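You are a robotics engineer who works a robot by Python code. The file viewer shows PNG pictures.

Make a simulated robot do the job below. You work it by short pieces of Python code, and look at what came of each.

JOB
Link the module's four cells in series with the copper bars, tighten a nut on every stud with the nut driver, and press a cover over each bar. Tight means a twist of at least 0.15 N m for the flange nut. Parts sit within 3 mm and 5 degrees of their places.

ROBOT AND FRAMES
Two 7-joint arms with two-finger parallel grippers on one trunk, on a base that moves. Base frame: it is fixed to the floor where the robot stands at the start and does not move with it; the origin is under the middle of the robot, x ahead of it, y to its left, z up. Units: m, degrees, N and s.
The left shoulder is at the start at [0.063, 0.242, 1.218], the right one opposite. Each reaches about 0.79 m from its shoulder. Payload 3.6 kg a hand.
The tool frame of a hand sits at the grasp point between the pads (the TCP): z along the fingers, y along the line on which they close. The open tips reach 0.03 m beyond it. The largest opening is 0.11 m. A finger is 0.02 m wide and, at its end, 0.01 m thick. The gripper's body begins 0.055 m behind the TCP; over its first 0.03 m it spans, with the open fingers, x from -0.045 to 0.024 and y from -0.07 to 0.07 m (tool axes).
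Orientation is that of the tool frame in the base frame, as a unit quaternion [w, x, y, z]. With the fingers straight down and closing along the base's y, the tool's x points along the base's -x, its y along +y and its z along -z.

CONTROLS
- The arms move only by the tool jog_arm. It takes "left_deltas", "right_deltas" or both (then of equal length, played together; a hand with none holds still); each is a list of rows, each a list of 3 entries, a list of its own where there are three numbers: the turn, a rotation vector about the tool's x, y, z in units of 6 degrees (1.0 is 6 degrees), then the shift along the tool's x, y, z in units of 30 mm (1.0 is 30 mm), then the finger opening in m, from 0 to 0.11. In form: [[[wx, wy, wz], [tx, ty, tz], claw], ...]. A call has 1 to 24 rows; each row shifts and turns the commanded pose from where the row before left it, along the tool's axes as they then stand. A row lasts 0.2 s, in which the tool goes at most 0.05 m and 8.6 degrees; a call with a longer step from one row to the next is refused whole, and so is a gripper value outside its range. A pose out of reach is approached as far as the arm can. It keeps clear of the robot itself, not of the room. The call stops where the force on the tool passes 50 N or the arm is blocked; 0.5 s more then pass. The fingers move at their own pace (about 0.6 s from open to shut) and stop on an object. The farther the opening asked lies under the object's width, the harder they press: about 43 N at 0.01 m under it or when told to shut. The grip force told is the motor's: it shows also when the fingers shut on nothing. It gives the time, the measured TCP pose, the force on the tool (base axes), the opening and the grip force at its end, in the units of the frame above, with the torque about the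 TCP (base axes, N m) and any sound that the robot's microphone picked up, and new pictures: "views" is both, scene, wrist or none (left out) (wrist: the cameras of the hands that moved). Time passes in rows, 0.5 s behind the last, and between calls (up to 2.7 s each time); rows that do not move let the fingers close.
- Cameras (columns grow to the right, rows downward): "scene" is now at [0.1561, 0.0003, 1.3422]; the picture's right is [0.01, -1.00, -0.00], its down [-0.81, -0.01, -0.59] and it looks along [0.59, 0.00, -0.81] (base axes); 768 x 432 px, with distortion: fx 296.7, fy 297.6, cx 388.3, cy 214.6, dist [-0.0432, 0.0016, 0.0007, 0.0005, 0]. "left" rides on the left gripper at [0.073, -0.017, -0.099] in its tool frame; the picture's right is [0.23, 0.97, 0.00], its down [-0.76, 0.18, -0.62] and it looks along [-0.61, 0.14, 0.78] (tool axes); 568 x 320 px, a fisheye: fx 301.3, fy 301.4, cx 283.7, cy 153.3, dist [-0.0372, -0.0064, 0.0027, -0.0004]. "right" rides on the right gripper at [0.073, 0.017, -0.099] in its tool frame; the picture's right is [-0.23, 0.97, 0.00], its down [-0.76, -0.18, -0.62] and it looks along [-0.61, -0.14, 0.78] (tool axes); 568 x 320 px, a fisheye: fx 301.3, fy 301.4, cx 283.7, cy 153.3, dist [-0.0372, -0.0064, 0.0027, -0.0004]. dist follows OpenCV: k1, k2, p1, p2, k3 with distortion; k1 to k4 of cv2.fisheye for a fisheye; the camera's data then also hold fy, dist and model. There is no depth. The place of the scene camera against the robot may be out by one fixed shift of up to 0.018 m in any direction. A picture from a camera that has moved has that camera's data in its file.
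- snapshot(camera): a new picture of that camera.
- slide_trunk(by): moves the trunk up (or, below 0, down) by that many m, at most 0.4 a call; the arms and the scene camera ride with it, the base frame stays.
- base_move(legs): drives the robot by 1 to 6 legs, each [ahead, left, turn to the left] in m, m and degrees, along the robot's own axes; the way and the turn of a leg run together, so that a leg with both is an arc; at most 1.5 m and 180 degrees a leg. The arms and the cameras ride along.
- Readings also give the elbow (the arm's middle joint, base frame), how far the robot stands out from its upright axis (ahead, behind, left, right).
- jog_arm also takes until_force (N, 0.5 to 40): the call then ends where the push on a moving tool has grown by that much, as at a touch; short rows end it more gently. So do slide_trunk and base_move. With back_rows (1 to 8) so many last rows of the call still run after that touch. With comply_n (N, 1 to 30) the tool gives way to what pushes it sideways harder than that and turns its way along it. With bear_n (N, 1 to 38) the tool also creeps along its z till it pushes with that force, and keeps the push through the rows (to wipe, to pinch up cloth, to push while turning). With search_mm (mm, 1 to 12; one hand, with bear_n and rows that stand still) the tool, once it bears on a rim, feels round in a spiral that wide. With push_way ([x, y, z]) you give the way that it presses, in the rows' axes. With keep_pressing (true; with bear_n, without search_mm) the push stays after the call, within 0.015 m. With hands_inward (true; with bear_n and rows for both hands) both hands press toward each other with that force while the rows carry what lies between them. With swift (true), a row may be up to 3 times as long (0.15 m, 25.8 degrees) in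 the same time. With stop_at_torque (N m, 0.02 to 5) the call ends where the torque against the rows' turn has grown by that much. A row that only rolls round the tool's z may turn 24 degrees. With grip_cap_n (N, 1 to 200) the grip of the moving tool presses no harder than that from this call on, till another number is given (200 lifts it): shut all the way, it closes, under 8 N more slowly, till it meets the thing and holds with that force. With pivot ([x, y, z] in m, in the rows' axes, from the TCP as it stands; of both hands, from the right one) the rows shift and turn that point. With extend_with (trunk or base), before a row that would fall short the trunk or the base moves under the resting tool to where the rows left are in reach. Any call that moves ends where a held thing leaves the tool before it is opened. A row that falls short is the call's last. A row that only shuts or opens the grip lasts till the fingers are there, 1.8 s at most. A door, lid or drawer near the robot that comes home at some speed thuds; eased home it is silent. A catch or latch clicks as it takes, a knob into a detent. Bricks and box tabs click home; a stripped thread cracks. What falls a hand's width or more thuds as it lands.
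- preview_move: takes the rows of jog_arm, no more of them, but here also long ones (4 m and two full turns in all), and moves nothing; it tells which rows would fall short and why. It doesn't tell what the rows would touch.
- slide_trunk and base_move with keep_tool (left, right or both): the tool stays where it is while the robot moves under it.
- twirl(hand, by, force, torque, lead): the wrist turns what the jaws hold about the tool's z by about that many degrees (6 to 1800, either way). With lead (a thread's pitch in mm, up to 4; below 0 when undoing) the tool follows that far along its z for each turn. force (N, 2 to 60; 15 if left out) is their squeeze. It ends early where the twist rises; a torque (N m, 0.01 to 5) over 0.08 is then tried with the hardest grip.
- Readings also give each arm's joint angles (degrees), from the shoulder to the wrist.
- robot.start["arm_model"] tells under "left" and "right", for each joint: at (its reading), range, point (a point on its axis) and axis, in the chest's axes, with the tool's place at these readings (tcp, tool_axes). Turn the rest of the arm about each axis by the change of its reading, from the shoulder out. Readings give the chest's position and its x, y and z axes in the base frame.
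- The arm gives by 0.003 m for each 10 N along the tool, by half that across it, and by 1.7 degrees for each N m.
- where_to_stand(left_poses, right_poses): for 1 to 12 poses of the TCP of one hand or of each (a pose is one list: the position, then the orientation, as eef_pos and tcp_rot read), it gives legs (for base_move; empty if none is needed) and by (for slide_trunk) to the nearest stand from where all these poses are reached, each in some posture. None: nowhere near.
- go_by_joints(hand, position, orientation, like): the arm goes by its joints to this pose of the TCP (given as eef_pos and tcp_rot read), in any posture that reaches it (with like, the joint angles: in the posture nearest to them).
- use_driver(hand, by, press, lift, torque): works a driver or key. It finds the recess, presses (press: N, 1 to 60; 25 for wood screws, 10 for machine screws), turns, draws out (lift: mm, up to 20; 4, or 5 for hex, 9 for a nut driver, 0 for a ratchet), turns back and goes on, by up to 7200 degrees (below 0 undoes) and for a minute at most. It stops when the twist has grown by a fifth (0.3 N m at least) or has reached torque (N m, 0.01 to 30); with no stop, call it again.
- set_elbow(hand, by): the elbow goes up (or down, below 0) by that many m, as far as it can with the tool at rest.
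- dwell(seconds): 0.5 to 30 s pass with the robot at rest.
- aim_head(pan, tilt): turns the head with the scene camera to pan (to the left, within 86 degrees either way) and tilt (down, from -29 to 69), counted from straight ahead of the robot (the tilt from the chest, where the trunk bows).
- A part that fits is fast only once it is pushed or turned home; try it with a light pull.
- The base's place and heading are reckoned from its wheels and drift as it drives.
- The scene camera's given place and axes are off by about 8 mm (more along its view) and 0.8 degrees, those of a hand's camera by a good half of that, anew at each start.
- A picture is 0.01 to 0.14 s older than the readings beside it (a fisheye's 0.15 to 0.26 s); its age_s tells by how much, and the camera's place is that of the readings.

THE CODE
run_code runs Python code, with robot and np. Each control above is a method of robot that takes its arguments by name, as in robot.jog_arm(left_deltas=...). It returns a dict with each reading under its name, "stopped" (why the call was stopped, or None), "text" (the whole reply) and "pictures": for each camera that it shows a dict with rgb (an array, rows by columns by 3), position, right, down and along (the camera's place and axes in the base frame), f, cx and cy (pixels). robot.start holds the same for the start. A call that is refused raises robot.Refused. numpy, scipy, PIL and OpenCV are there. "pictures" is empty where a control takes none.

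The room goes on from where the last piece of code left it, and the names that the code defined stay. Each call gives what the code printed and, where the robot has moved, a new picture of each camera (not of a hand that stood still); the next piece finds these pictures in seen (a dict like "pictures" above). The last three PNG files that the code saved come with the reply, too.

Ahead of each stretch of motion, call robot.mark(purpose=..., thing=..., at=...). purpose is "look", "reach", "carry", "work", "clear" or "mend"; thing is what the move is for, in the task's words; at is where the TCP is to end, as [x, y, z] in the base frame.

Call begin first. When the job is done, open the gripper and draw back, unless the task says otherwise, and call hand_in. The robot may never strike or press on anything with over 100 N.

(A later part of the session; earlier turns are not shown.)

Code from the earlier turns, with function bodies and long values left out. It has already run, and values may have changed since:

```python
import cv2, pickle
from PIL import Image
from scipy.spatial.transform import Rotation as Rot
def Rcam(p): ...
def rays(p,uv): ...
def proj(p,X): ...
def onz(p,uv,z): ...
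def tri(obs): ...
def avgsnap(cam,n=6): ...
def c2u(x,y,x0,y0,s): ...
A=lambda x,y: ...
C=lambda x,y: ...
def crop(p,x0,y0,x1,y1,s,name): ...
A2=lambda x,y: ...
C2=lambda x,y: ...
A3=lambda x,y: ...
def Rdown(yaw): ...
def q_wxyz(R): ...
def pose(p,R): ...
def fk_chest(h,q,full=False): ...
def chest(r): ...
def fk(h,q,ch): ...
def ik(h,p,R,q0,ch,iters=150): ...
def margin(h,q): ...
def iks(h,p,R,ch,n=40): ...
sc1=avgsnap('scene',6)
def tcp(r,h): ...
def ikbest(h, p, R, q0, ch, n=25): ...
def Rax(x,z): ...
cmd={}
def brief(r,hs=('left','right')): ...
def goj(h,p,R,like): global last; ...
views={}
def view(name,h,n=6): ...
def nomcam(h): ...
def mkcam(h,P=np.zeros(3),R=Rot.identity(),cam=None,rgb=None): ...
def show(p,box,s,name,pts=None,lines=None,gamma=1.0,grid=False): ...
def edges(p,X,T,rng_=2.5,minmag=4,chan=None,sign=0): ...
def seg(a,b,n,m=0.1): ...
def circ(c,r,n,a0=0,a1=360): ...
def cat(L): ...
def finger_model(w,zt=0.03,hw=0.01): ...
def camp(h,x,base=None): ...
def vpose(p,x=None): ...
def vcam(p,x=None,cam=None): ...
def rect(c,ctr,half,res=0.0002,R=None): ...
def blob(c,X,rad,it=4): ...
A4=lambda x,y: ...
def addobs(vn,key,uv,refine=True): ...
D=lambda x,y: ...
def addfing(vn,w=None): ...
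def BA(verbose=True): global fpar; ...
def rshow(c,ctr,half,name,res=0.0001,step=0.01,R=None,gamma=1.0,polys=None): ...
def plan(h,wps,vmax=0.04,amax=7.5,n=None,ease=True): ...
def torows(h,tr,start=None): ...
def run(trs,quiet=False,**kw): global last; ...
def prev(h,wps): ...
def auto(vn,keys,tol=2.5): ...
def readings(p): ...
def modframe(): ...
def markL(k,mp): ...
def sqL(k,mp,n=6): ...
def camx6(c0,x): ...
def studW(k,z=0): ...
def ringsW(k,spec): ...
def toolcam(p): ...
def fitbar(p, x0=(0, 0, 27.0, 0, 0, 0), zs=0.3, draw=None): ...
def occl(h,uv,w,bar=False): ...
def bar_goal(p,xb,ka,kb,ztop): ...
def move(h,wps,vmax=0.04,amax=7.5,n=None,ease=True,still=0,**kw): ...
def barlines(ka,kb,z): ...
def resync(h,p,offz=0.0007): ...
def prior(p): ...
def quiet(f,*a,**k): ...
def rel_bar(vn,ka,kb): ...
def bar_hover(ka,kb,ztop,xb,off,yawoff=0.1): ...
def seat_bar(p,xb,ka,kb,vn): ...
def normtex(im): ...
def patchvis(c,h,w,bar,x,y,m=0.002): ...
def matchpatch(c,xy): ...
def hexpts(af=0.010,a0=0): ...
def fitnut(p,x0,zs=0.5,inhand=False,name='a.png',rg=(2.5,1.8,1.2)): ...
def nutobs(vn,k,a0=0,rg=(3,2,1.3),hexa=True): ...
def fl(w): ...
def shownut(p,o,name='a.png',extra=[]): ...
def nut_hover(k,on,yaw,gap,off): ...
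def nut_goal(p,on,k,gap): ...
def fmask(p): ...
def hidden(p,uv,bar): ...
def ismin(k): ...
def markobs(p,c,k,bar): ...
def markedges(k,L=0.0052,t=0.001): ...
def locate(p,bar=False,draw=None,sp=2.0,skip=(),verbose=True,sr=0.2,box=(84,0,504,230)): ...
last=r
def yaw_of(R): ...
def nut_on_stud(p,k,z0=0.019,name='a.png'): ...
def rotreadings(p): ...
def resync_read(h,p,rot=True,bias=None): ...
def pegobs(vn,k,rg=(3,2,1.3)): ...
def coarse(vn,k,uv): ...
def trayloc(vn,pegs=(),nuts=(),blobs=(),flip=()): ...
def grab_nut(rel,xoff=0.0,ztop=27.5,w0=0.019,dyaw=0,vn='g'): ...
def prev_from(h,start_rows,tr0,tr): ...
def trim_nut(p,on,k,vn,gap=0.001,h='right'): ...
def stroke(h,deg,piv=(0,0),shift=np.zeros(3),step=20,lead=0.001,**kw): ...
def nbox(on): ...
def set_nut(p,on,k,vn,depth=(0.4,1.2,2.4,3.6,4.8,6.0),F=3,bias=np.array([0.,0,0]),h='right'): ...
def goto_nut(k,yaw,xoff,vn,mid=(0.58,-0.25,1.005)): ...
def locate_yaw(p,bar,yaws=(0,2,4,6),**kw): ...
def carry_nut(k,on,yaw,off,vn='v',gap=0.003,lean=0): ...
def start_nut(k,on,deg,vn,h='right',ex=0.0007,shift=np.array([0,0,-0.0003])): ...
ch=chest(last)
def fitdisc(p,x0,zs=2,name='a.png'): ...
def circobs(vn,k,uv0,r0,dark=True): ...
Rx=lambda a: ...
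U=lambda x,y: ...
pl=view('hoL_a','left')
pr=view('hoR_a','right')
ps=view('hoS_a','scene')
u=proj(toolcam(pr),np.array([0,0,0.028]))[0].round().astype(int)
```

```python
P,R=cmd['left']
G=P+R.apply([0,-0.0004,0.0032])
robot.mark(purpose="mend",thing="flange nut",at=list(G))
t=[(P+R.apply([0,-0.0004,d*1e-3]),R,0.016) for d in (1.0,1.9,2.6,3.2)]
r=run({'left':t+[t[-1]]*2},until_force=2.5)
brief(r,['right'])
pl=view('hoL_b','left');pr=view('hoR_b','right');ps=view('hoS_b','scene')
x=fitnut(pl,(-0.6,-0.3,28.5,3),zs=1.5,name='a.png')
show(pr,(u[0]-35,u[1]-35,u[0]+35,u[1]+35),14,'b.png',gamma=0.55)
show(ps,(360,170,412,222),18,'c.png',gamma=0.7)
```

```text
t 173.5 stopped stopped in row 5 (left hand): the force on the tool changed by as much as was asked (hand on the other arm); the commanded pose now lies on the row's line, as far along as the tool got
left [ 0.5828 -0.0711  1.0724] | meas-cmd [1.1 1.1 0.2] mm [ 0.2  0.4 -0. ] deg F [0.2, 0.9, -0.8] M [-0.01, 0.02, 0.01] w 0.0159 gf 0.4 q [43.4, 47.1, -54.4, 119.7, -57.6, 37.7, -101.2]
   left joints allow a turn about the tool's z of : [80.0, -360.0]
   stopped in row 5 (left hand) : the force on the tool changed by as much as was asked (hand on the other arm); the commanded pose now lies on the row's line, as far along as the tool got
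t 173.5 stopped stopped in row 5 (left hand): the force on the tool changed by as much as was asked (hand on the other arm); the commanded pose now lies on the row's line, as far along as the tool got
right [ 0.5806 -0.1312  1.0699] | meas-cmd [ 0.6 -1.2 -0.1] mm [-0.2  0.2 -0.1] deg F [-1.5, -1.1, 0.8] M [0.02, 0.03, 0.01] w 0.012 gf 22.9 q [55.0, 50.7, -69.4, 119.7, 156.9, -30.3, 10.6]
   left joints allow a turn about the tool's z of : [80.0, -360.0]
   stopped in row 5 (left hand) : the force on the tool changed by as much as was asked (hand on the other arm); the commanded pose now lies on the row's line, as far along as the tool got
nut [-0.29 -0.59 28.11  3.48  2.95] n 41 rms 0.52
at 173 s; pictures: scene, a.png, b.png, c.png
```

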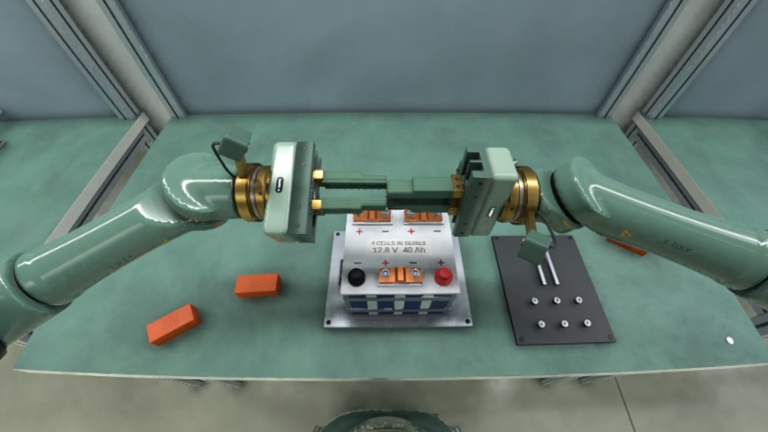

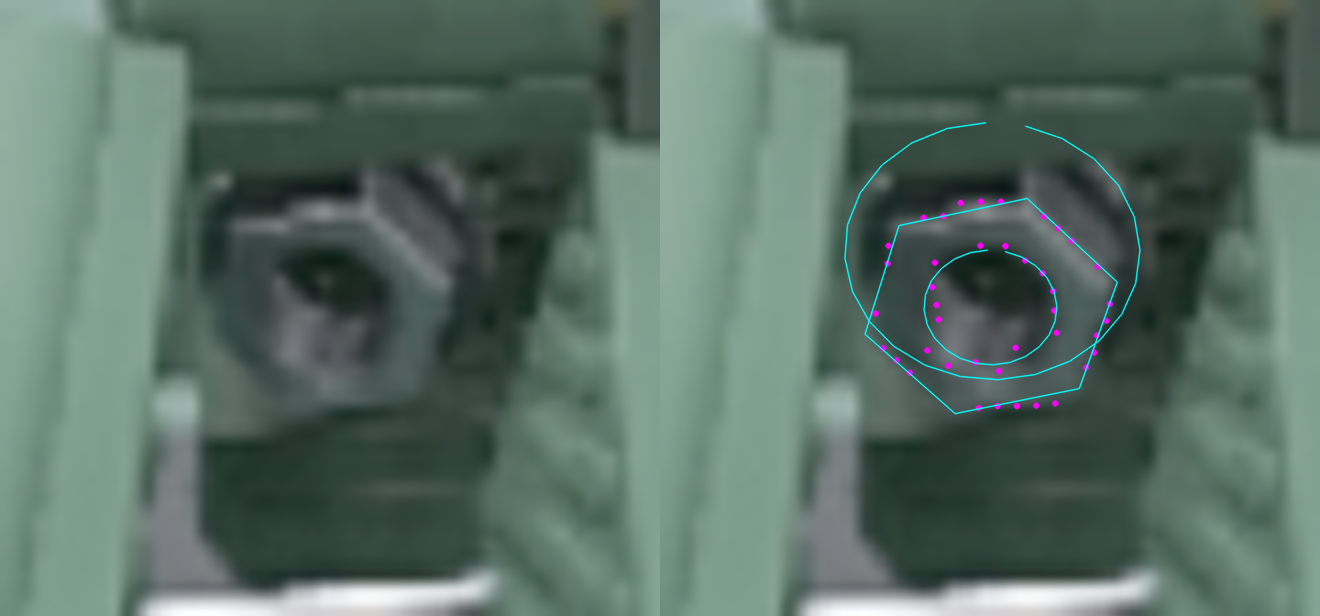

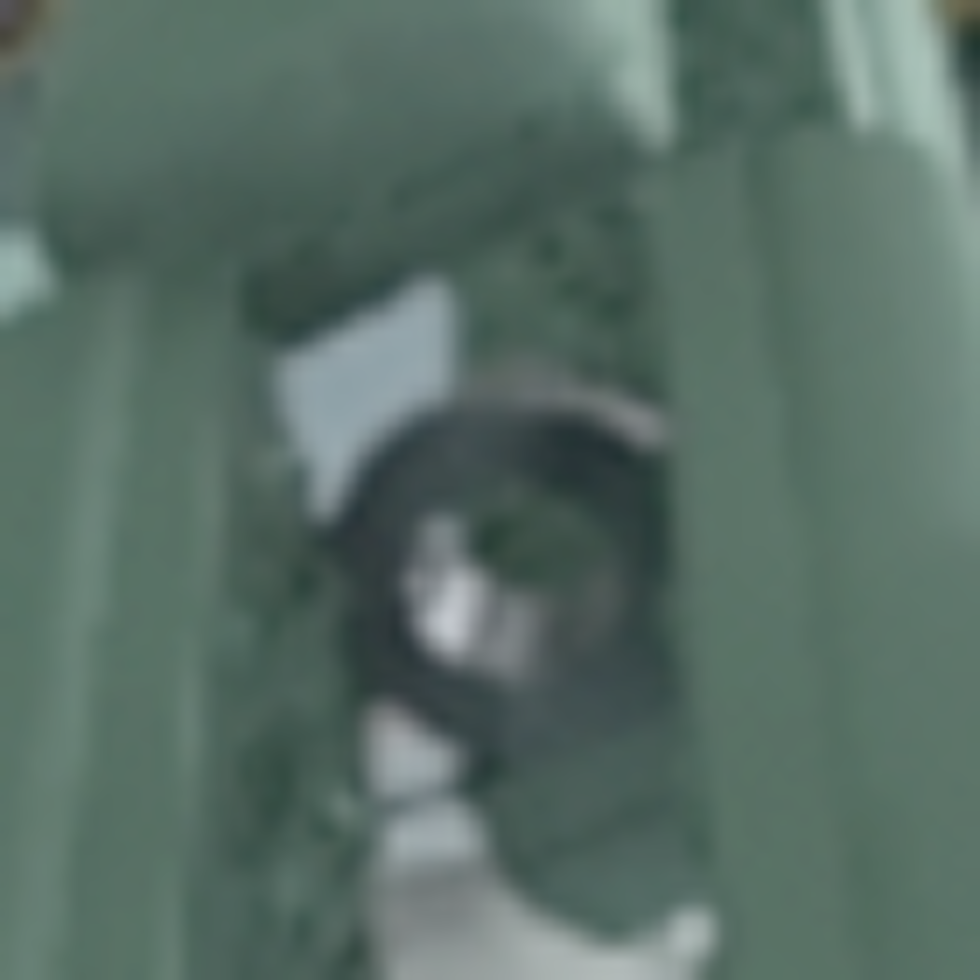

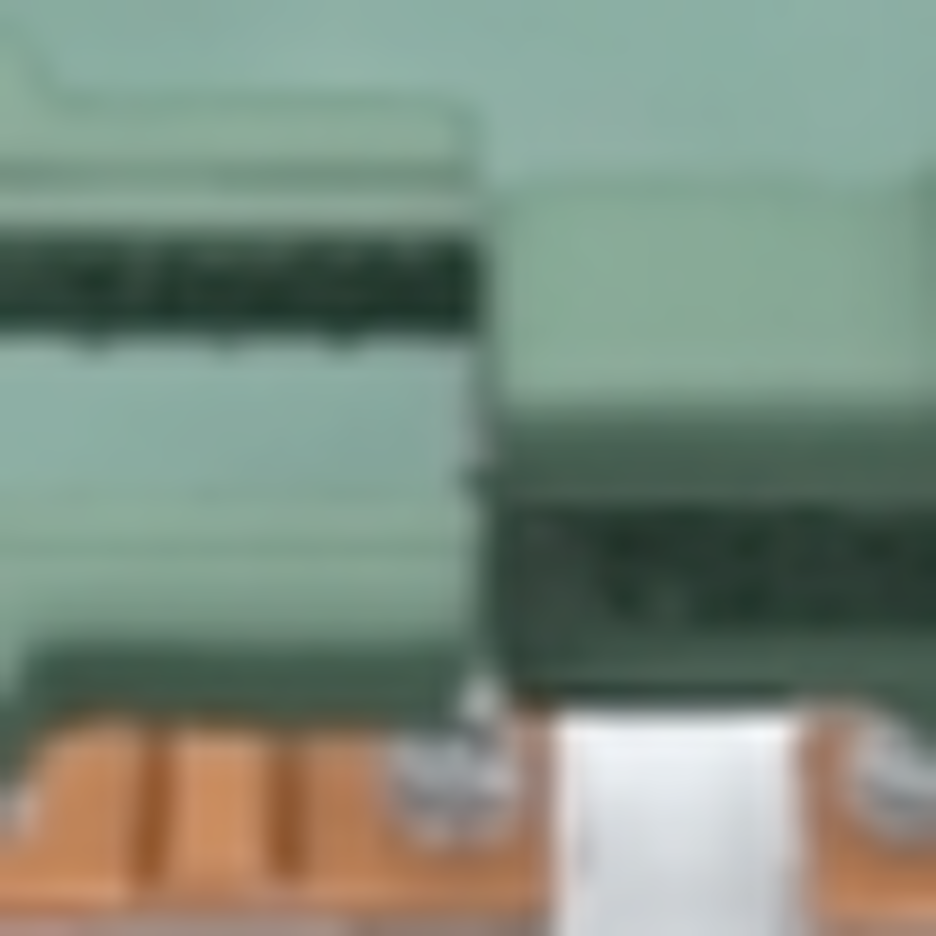

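```python
P,R=cmd['left']
robot.mark(purpose="reach",thing="flange nut",at=list(P))
r=run({'left':[(P,R,0.011),(P,R,0.0035),(P,R,0.0035)]})
brief(r,['right'])
pl=view('hoL_c','left');pr=view('hoR_c','right');ps=view('hoS_c','scene')
x=fitnut(pl,(-0.4,0,28.5,0),zs=1.5,inhand=True,name='a.png')
show(pr,(u[0]-35,u[1]-35,u[0]+35,u[1]+35),14,'b.png',gamma=0.55)
show(ps,(360,170,412,222),18,'c.png',gamma=0.7)
```

```text
t 174.4 stopped None
left [ 0.5815 -0.0709  1.0712] | meas-cmd [-0.2  1.3 -1. ] mm [ 0.2  0.4 -0.1] deg F [-1.5, 1.7, 0.5] M [0.02, 0.01, -0.06] w 0.003 gf 1.5 q [43.3, 47.2, -54.3, 119.8, -57.5, 37.8, -101.2]
   left_mean force : [-0.42, 1.06, -0.3]
   right_mean force : [0.26, -1.42, 0.49]
   left joints allow a turn about the tool's z of : [80.0, -360.0]
t 174.4 stopped None
right [ 0.5803 -0.1316  1.0703] | meas-cmd [ 0.3 -1.6  0.3] mm [-0.2  0.3 -0.2] deg F [0.9, -2.7, 0.5] M [0.03, -0.02, -0.07] w 0.0116 gf 22.0 q [55.0, 50.8, -69.3, 119.7, 156.9, -30.2, 10.6]
   left_mean force : [-0.42, 1.06, -0.3]
   right_mean force : [0.26, -1.42, 0.49]
   left joints allow a turn about the tool's z of : [80.0, -360.0]
nut [-0.75 -1.02 28.4  15.44  2.91] n 12 rms 0.93
at 174 s; pictures: scene, left, a.png, b.png, c.png
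```

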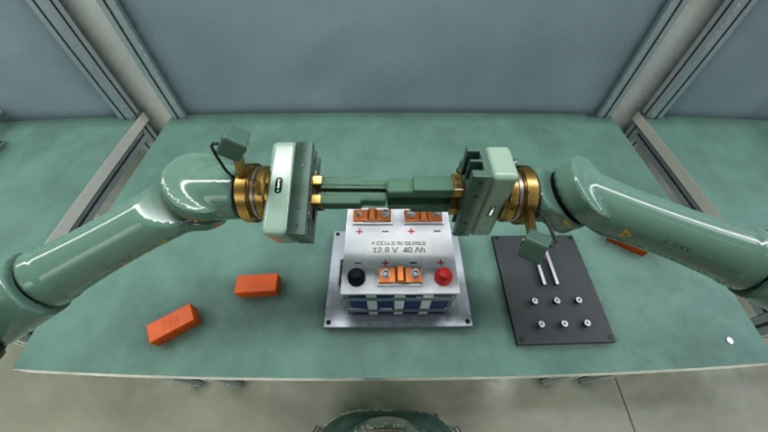

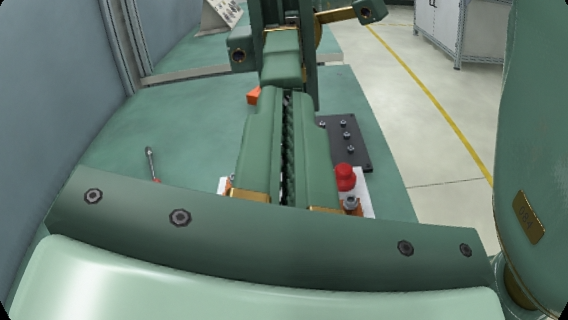

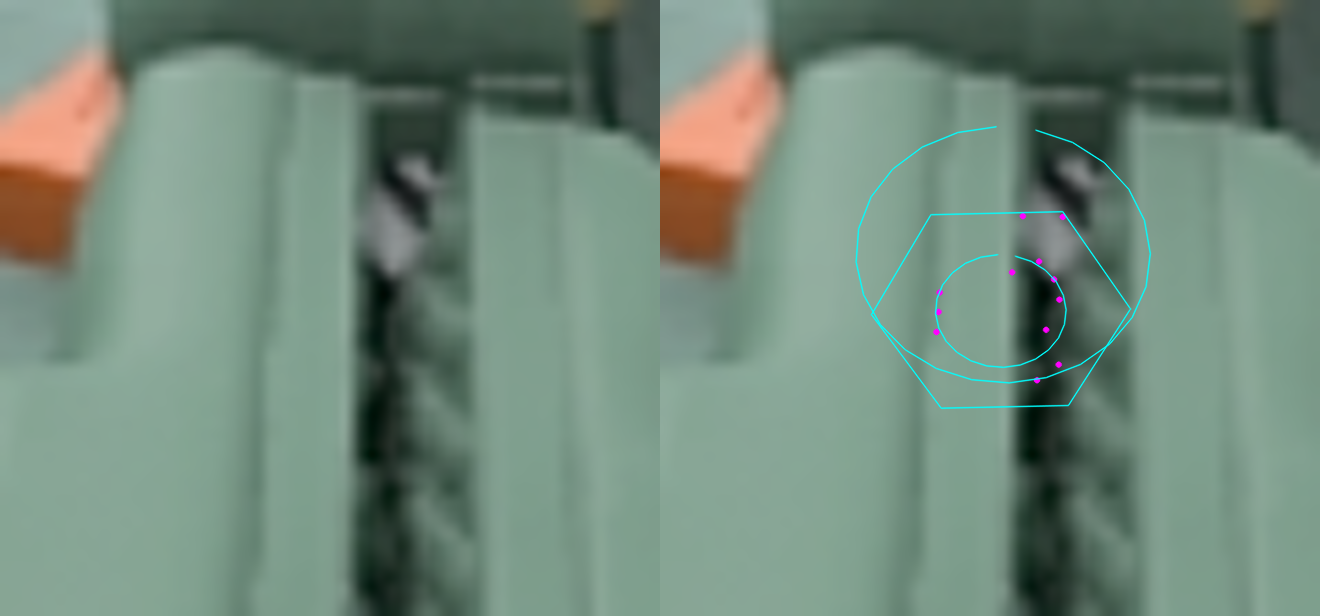

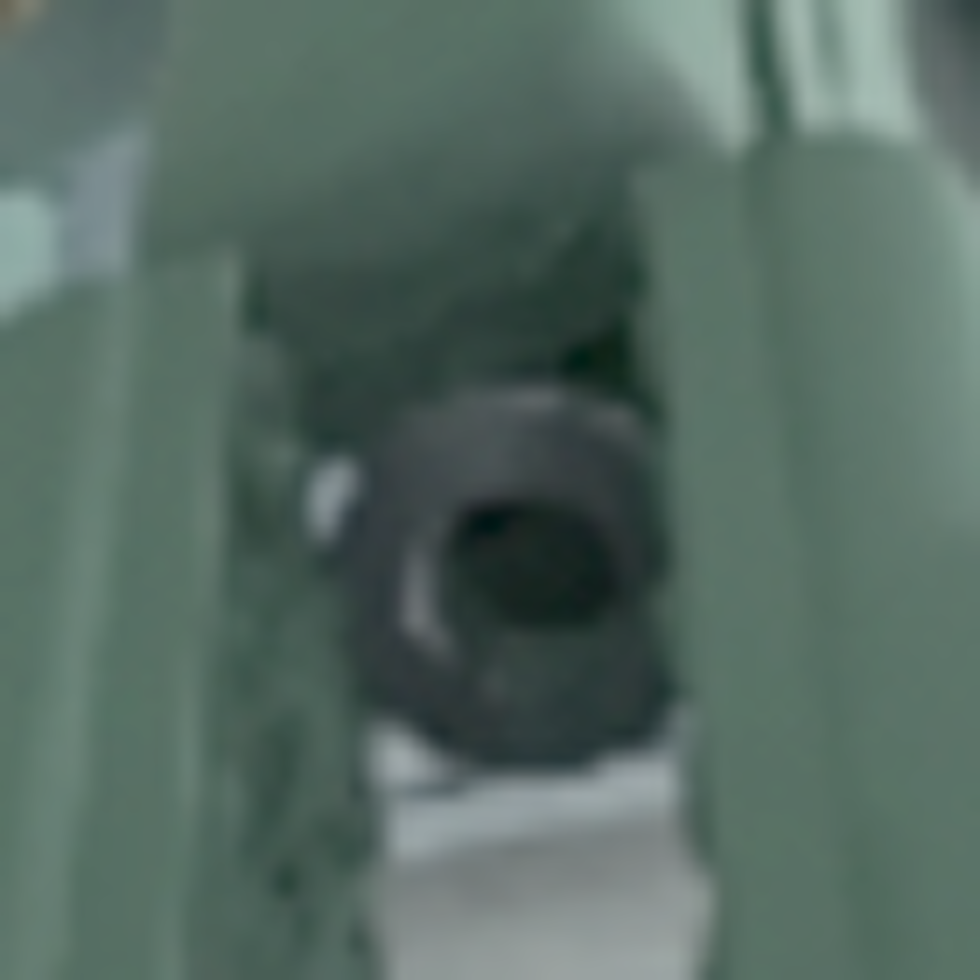

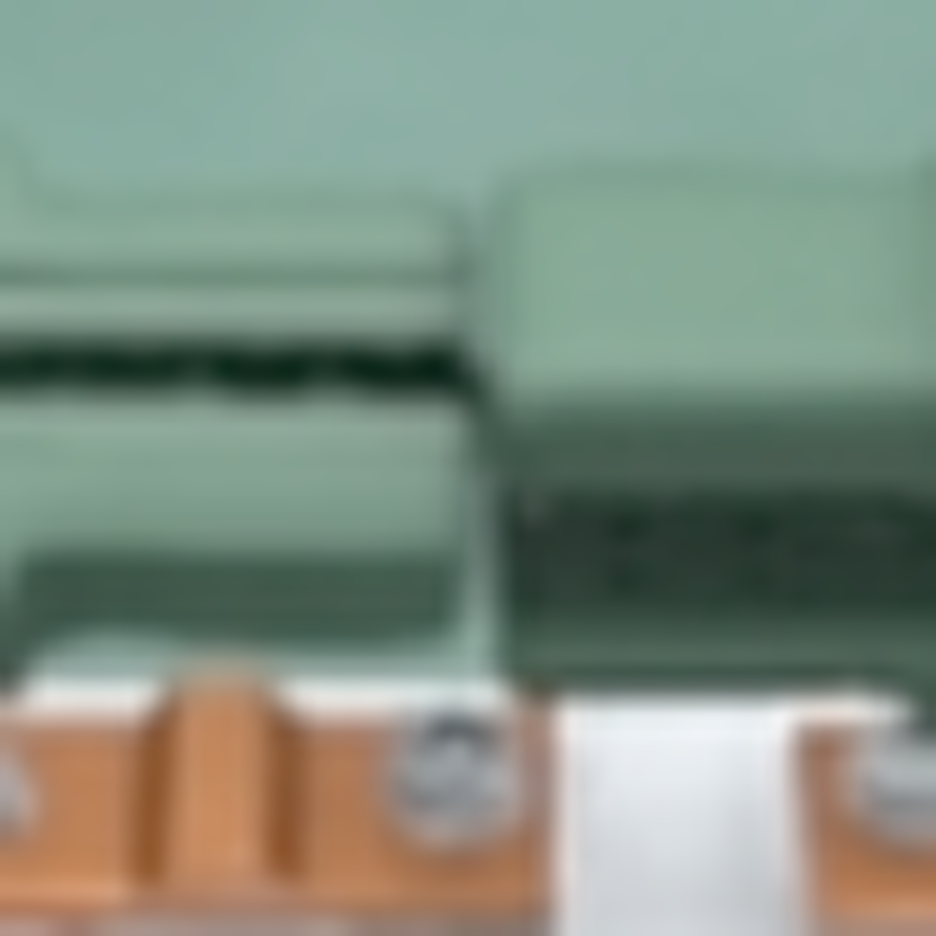

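```python
def cam_pts(c,pts,u0,s):
    return (np.array(pts,float)+.5)/s-.5+np.array(u0)
def nutlines(c,o,Rn,ang=0):
    # o: flange-face centre, Rn z: flange -> hex
    C=lambda r,z:o+Rn.apply(np.array([[r*np.cos(t),r*np.sin(t),z] for t in np.linspace(0,2*np.pi,33)]))
    H=hexpts(0.010,ang)
    return [proj(c,C(0.00675,0)),proj(c,C(0.003,0)),proj(c,C(0.003,0.006)),proj(c,o+Rn.apply(H+[0,0,0.006]))]
ims=[]
for nm,o,ty in [('hoR_b',[-0.0008,0.0,0.0265],0),('hoR_c',[-0.0004,0.0,0.0265],-14)]:
    c=toolcam(views[nm]);box=(u[0]-22,u[1]-18,u[0]+22,u[1]+30)
    ims.append(np.hstack([show(c,box,14,None,gamma=0.5),show(c,box,14,None,None,nutlines(c,np.array(o),Rot.from_euler('y',ty,degrees=True)),gamma=0.5)]))
Image.fromarray(np.vstack(ims)).save('a.png')
```

```text
at 174 s; pictures: a.png
```

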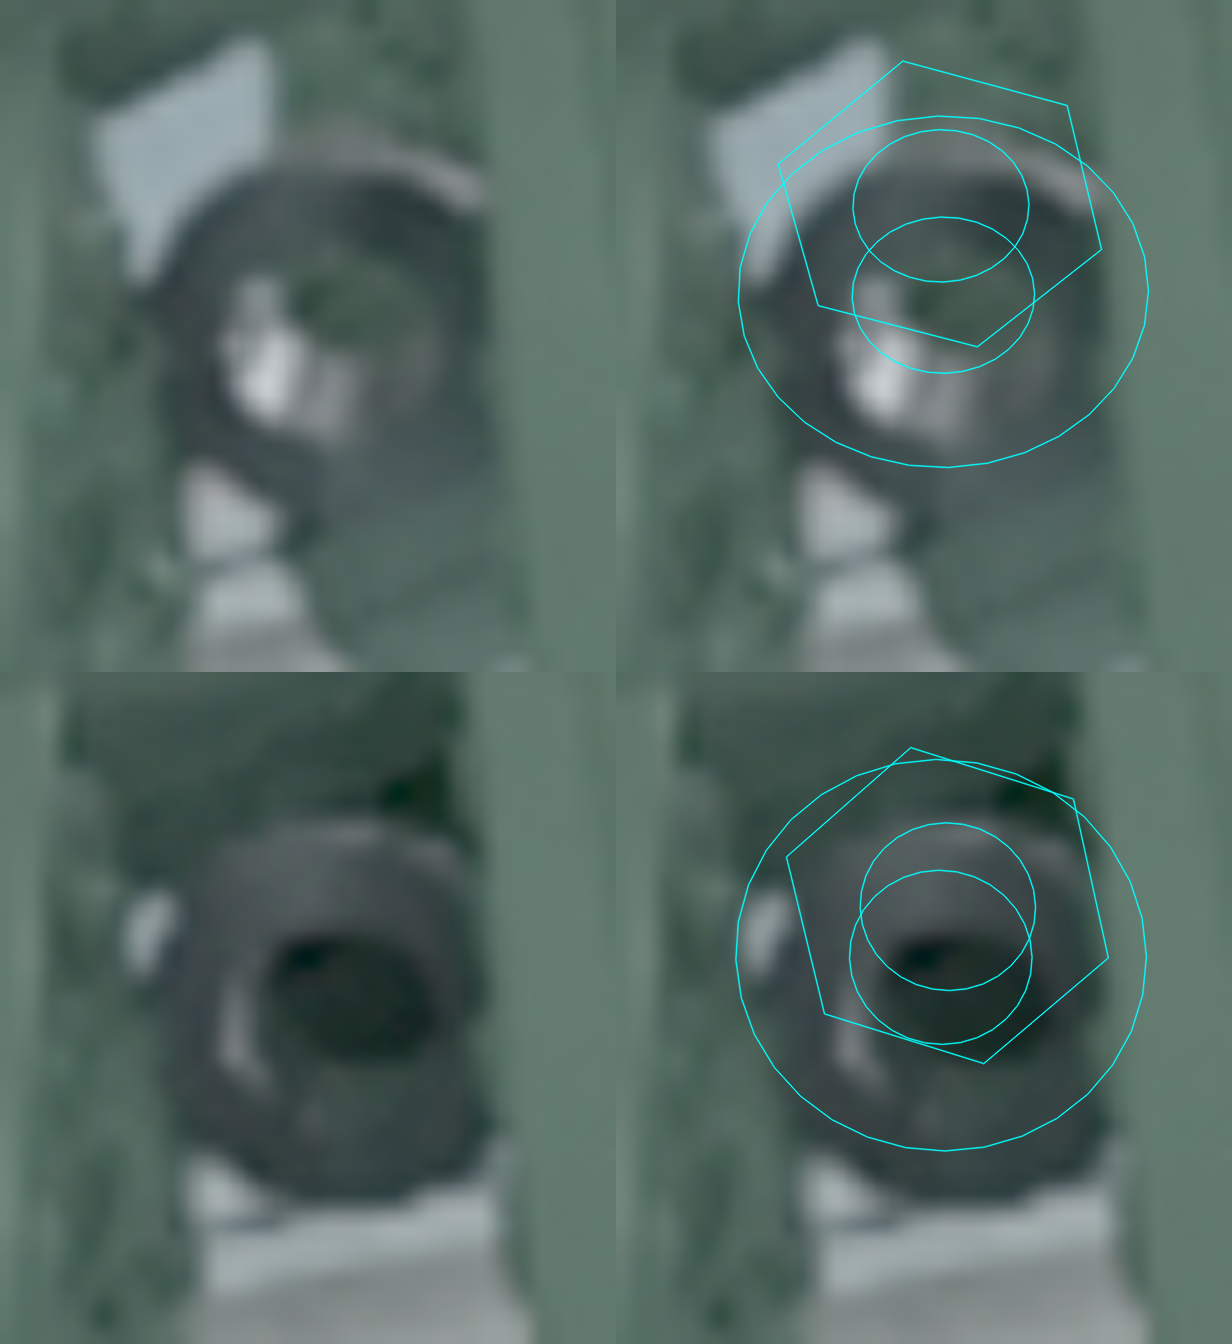

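```python
ks=list(views.keys());print(ks[-24:])
rs=[k for k in ks if views[k]['hand']=='right'][-8:]
ims=[]
for nm in rs:
    c=toolcam(views[nm]);box=(u[0]-18,u[1]-14,u[0]+20,u[1]+30)
    im=show(c,box,10,None,gamma=0.5);cv2.putText(im,nm+' %.1f'%(views[nm]['w']*1e3),(5,20),0,0.6,(255,255,0),2);ims.append(im)
Image.fromarray(np.vstack([np.hstack(ims[:4]),np.hstack(ims[4:])])).save('a.png')
ls=[k for k in ks if views[k]['hand']=='left'][-8:]
ims=[];ul=proj(toolcam(pl),np.array([0,0,0.028]))[0].round().astype(int)
for nm in ls:
    c=toolcam(views[nm]);box=(ul[0]-22,ul[1]-30,ul[0]+22,ul[1]+24)
    im=show(c,box,9,None,gamma=0.5);cv2.putText(im,nm+' %.1f'%(views[nm]['w']*1e3),(5,20),0,0.6,(255,255,0),2);ims.append(im)
while len(ims)<8: ims.append(ims[0]*0)
Image.fromarray(np.vstack([np.hstack(ims[:4]),np.hstack(ims[4:])])).save('b.png')
```

```text
['n4e', 'n6a', 'n6g', 'h1r', 'h1l', 'h1s', 'h2l', 'h2r', 'h2s', 'h3l', 'h3r', 'h3s', 'h4l', 'h4r', 'h4s', 'hoL_a', 'hoR_a', 'hoS_a', 'hoL_b', 'hoR_b', 'hoS_b', 'hoL_c', 'hoR_c', 'hoS_c']
at 174 s; pictures: a.png, b.png
```

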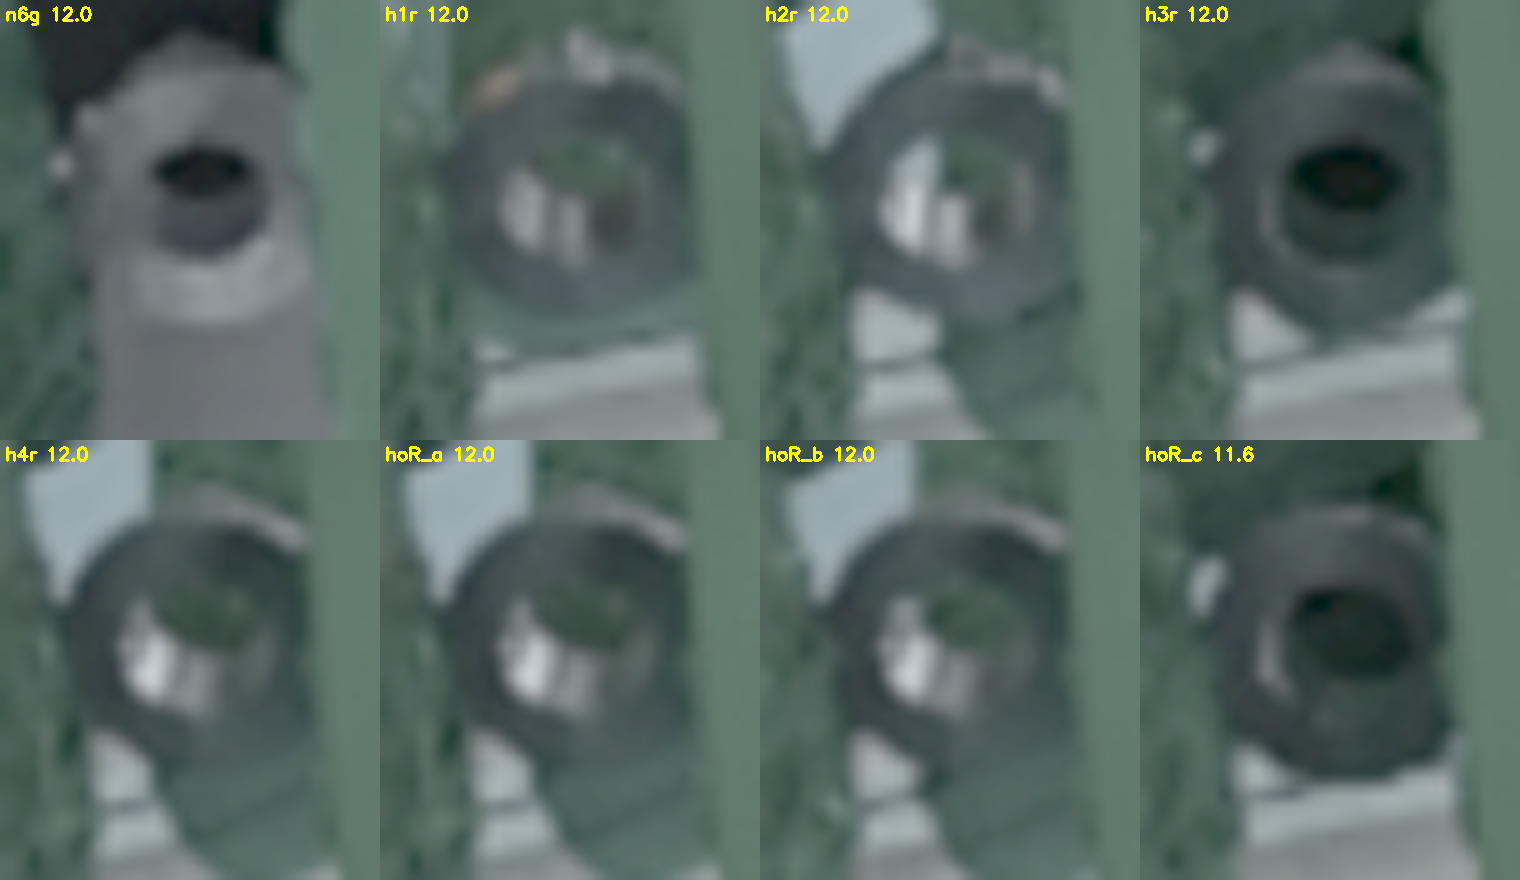

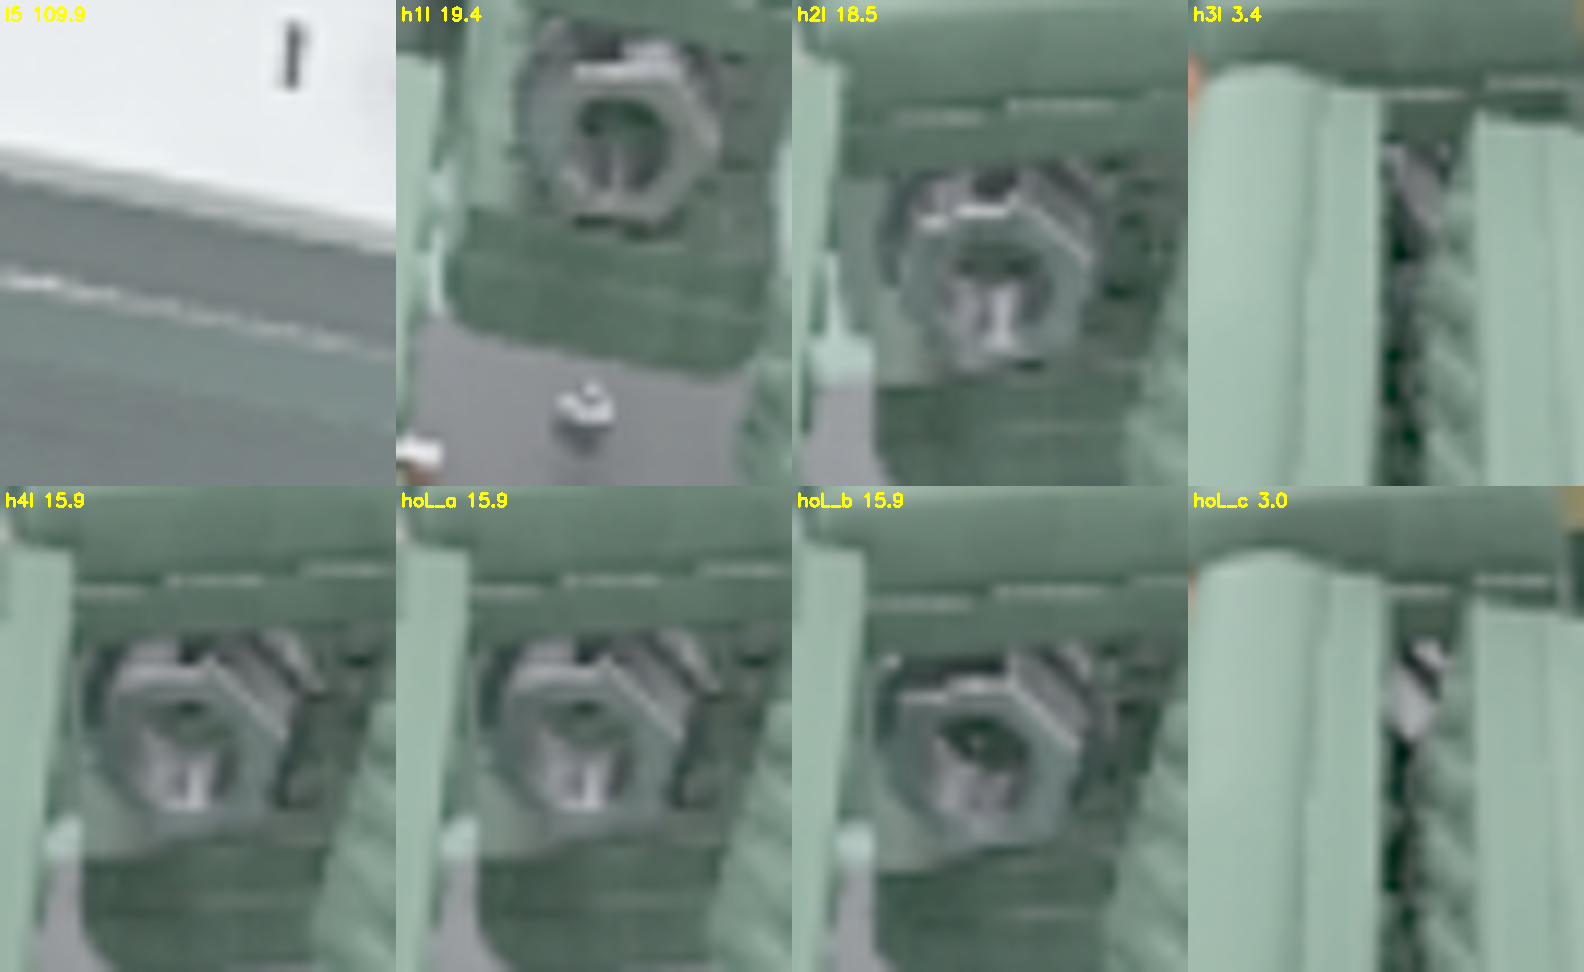

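```python
Ry=lambda a:Rot.from_euler('y',a,degrees=True)
Rz=lambda a:Rot.from_euler('z',a,degrees=True)
Rx=lambda a:Rot.from_euler('x',a,degrees=True)
CORNER=np.array([-0.010,0,0.030]);LOFF=np.array([0.0007,-0.0016,0.0027])
def hopose(tr,a,rho,N,xa,gap,ya=0.0,phi=0.0):
    """right pitched up by tr; left tilted by a from the nut axis; corner 'gap' short of the hex top"""
    zR=np.array([0,np.cos(np.radians(tr)),np.sin(np.radians(tr))]);RR=Rax([-1,0,0],zR);PR=N-0.029*zR
    top=PR+RR.apply([-0.0015,0,0.0317])+LOFF
    Ra=Rax(RR.apply([0,1,0]),-zR)*Rx(phi)*Rz(rho);RL=Ra*Ry(a)
    PL=top+Ra.apply([xa,ya,-gap])-RL.apply(CORNER)
    return PR,RR,PL,RL,Ra
N0=np.array([0.58,-0.101,1.07]);N1=np.array([0.58,-0.101,1.10])
o=hopose(0,0,19,N0,-0.010,-0.0017);print(o[0],o[2],cmd['left'][0],np.degrees((o[3]*cmd['left'][1].inv()).magnitude()))
tR=[(cmd['right'][0],cmd['right'][1],0.006)]*2
P,R=cmd['left'];tL=[(P+R.apply([0,0,-0.002]),R,0.010),(P+R.apply([0,0,-0.007]),R,0.017)]
for s in [0.12,0.36,0.62,0.86,1.0,1.0,1.0]:
    o=hopose(15*s,30*s,19-9*s,N0+(N1-N0)*s,-0.010+0.009*s,0.008)
    tR.append((o[0],o[1],0.006));tL.append((o[2],o[3],0.017))
pv=robot.preview_move(left_deltas=torows('left',tL),right_deltas=torows('right',tR));print(pv['text'])
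print(ik('left',tL[-1][0],tL[-1][1],last['left_joint angles'],ch));print(ik('right',tR[-1][0],tR[-1][1],last['right_joint angles'],ch))
print(last['left_elbow'] if 'left_elbow' in last else [k for k in last if 'elbow' in k],last['right_elbow'] if 'right_elbow' in last else '')
for h in ('left','right'): print([j['range'] for j in robot.start['arm_model'][h]['joints']] if 'joints' in robot.start['arm_model'][h] else robot.start['arm_model'][h])
```

```text
[ 0.58 -0.13  1.07] [ 0.5822 -0.0716  1.0727] [ 0.5817 -0.0722  1.0722] 0.0
every row is in reach
(array([  36.6362,   41.2939,  -45.5427,  113.7176,  -43.97  ,   50.353 , -111.0269]), np.float64(9.254507473999353e-07), array([0.4017, 0.3294, 1.0167]))
(array([ 35.7295,  41.4533, -49.8789, 115.9097, 161.725 , -40.4733,   6.0281]), np.float64(4.799762010696164e-05), array([ 0.396 , -0.5341,  1.0133]))
[0.4113, 0.3541, 1.0432] [0.4292, -0.569, 1.0781]
{'at': [131.57, 10.19, -89.73, 98.98, -91.18, 110.79, -126.78], 'range': [[-66.0, 170.0], [-23.0, 147.0], [-147.0, 147.0], [2.0, 144.0], [-164.0, 164.0], [-164.0, 164.0], [-172.0, 172.0]], 'point': [[0.0195, 0.1739, 0.0002], [0.0195, 0.242, 0.0002], [0.0884, 0.2585, 0.0613], [0.2529, 0.2685, 0.2075], [0.2759, 0.177, 0.2286], [0.2783, -0.0188, 0.232], [0.2849, -0.0188, 0.1774]], 'axis': [[0.0, -1.0, 0.0002], [-0.6639, 0.0002, 0.7479], [-0.7361, -0.177, -0.6533], [0.6645, -0.0049, -0.7473], [-0.0126, 0.9998, -0.0177], [0.6288, 0.5184, 0.5795], [-0.1197, 0.0001, 0.9928]], 'slides': [False, False, False, False, False, False, False], 'tcp': [0.3011, -0.0189, 0.0434], 'tool_axes': [[-0.9928, 0.0001, -0.1197], [0.0001, 1.0, -0.0001], [0.1197, -0.0001, -0.9928]]}
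{'at': [24.27, 136.32, -16.83, 109.03, 163.86, -98.85, 31.91], 'range': [[-66.0, 170.0], [-23.0, 147.0], [-147.0, 147.0], [2.0, 144.0], [-164.0, 164.0], [-164.0, 164.0], [-172.0, 172.0]], 'point': [[0.0195, -0.1734, 0.0003], [0.0195, -0.2415, 0.0003], [-0.0083, -0.3061, 0.062], [-0.0455, -0.463, 0.2121], [0.0475, -0.4815, 0.2309], [0.2433, -0.4762, 0.228], [0.2499, -0.4762, 0.1734]], 'axis': [[0.0, -1.0, 0.0002], [-0.9115, -0.0001, -0.4113], [-0.2975, -0.6905, 0.6593], [-0.008, 0.6924, 0.7215], [0.9995, 0.0273, -0.0151], [0.5138, -0.7358, -0.4411], [0.1199, -0.0009, -0.9928]], 'slides': [False, False, False, False, False, False, False], 'tcp': [0.266, -0.4764, 0.0393], 'tool_axes': [[-0.9928, 0.0007, -0.1199], [0.0008, 1.0, -0.0008], [0.1199, -0.0009, -0.9928]]}
at 174 s; pictures: scene
```

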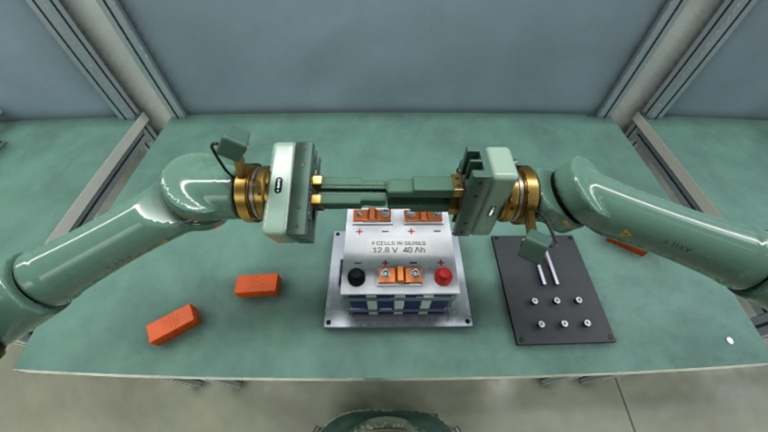

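```python
tL[0]=(P+R.apply([0,0,-0.004]),R,0.0035);tL[1]=(P+R.apply([0,0,-0.009]),R,0.017)
robot.mark(purpose="mend",thing="flange nut",at=list(tL[-1][0]))
r=run({'left':tL,'right':tR})
pl=view('hoL_d','left');pr=view('hoR_d','right');ps=view('hoS_d','scene')
ul=proj(toolcam(pl),CORNER+Ry(-30).apply([0.001,0,0.008]))[0].round().astype(int);print(ul)
show(pl,(ul[0]-35,ul[1]-35,ul[0]+35,ul[1]+35),14,'a.png',gamma=0.55)
show(pr,(u[0]-35,u[1]-35,u[0]+35,u[1]+35),14,'b.png',gamma=0.55)
show(ps,(350,150,422,222),14,'c.png',gamma=0.7)
```

```text
t 176.6 stopped None
left [ 0.5854 -0.0587  1.1072] | meas-cmd [1.9 1.8 0.7] mm [0.2 0.4 0.3] deg F [1.1, 1.0, 0.6] M [-0.01, 0.01, 0.03] w 0.0172 gf 0.0 q [36.7, 41.6, -45.0, 114.5, -44.3, 49.8, -109.5]
right [ 0.58   -0.1304  1.0919] | meas-cmd [ 0.  -1.4 -0.6] mm [-0.2  0.4 -0.3] deg F [0.0, -0.3, -0.2] M [0.0, 0.0, 0.01] w 0.0116 gf 21.9 q [36.5, 42.4, -50.5, 116.9, 162.3, -39.2, 5.7]
   left_mean force : [0.1, 0.09, -0.03]
   right_mean force : [-0.18, -0.13, 0.42]
   left joints allow a turn about the tool's z of : [70.0, -360.0]
   right joints allow a turn about the tool's z of : [160.0, -230.0]
[278 120]
at 177 s; pictures: scene, right, left, a.png, b.png, c.png
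```

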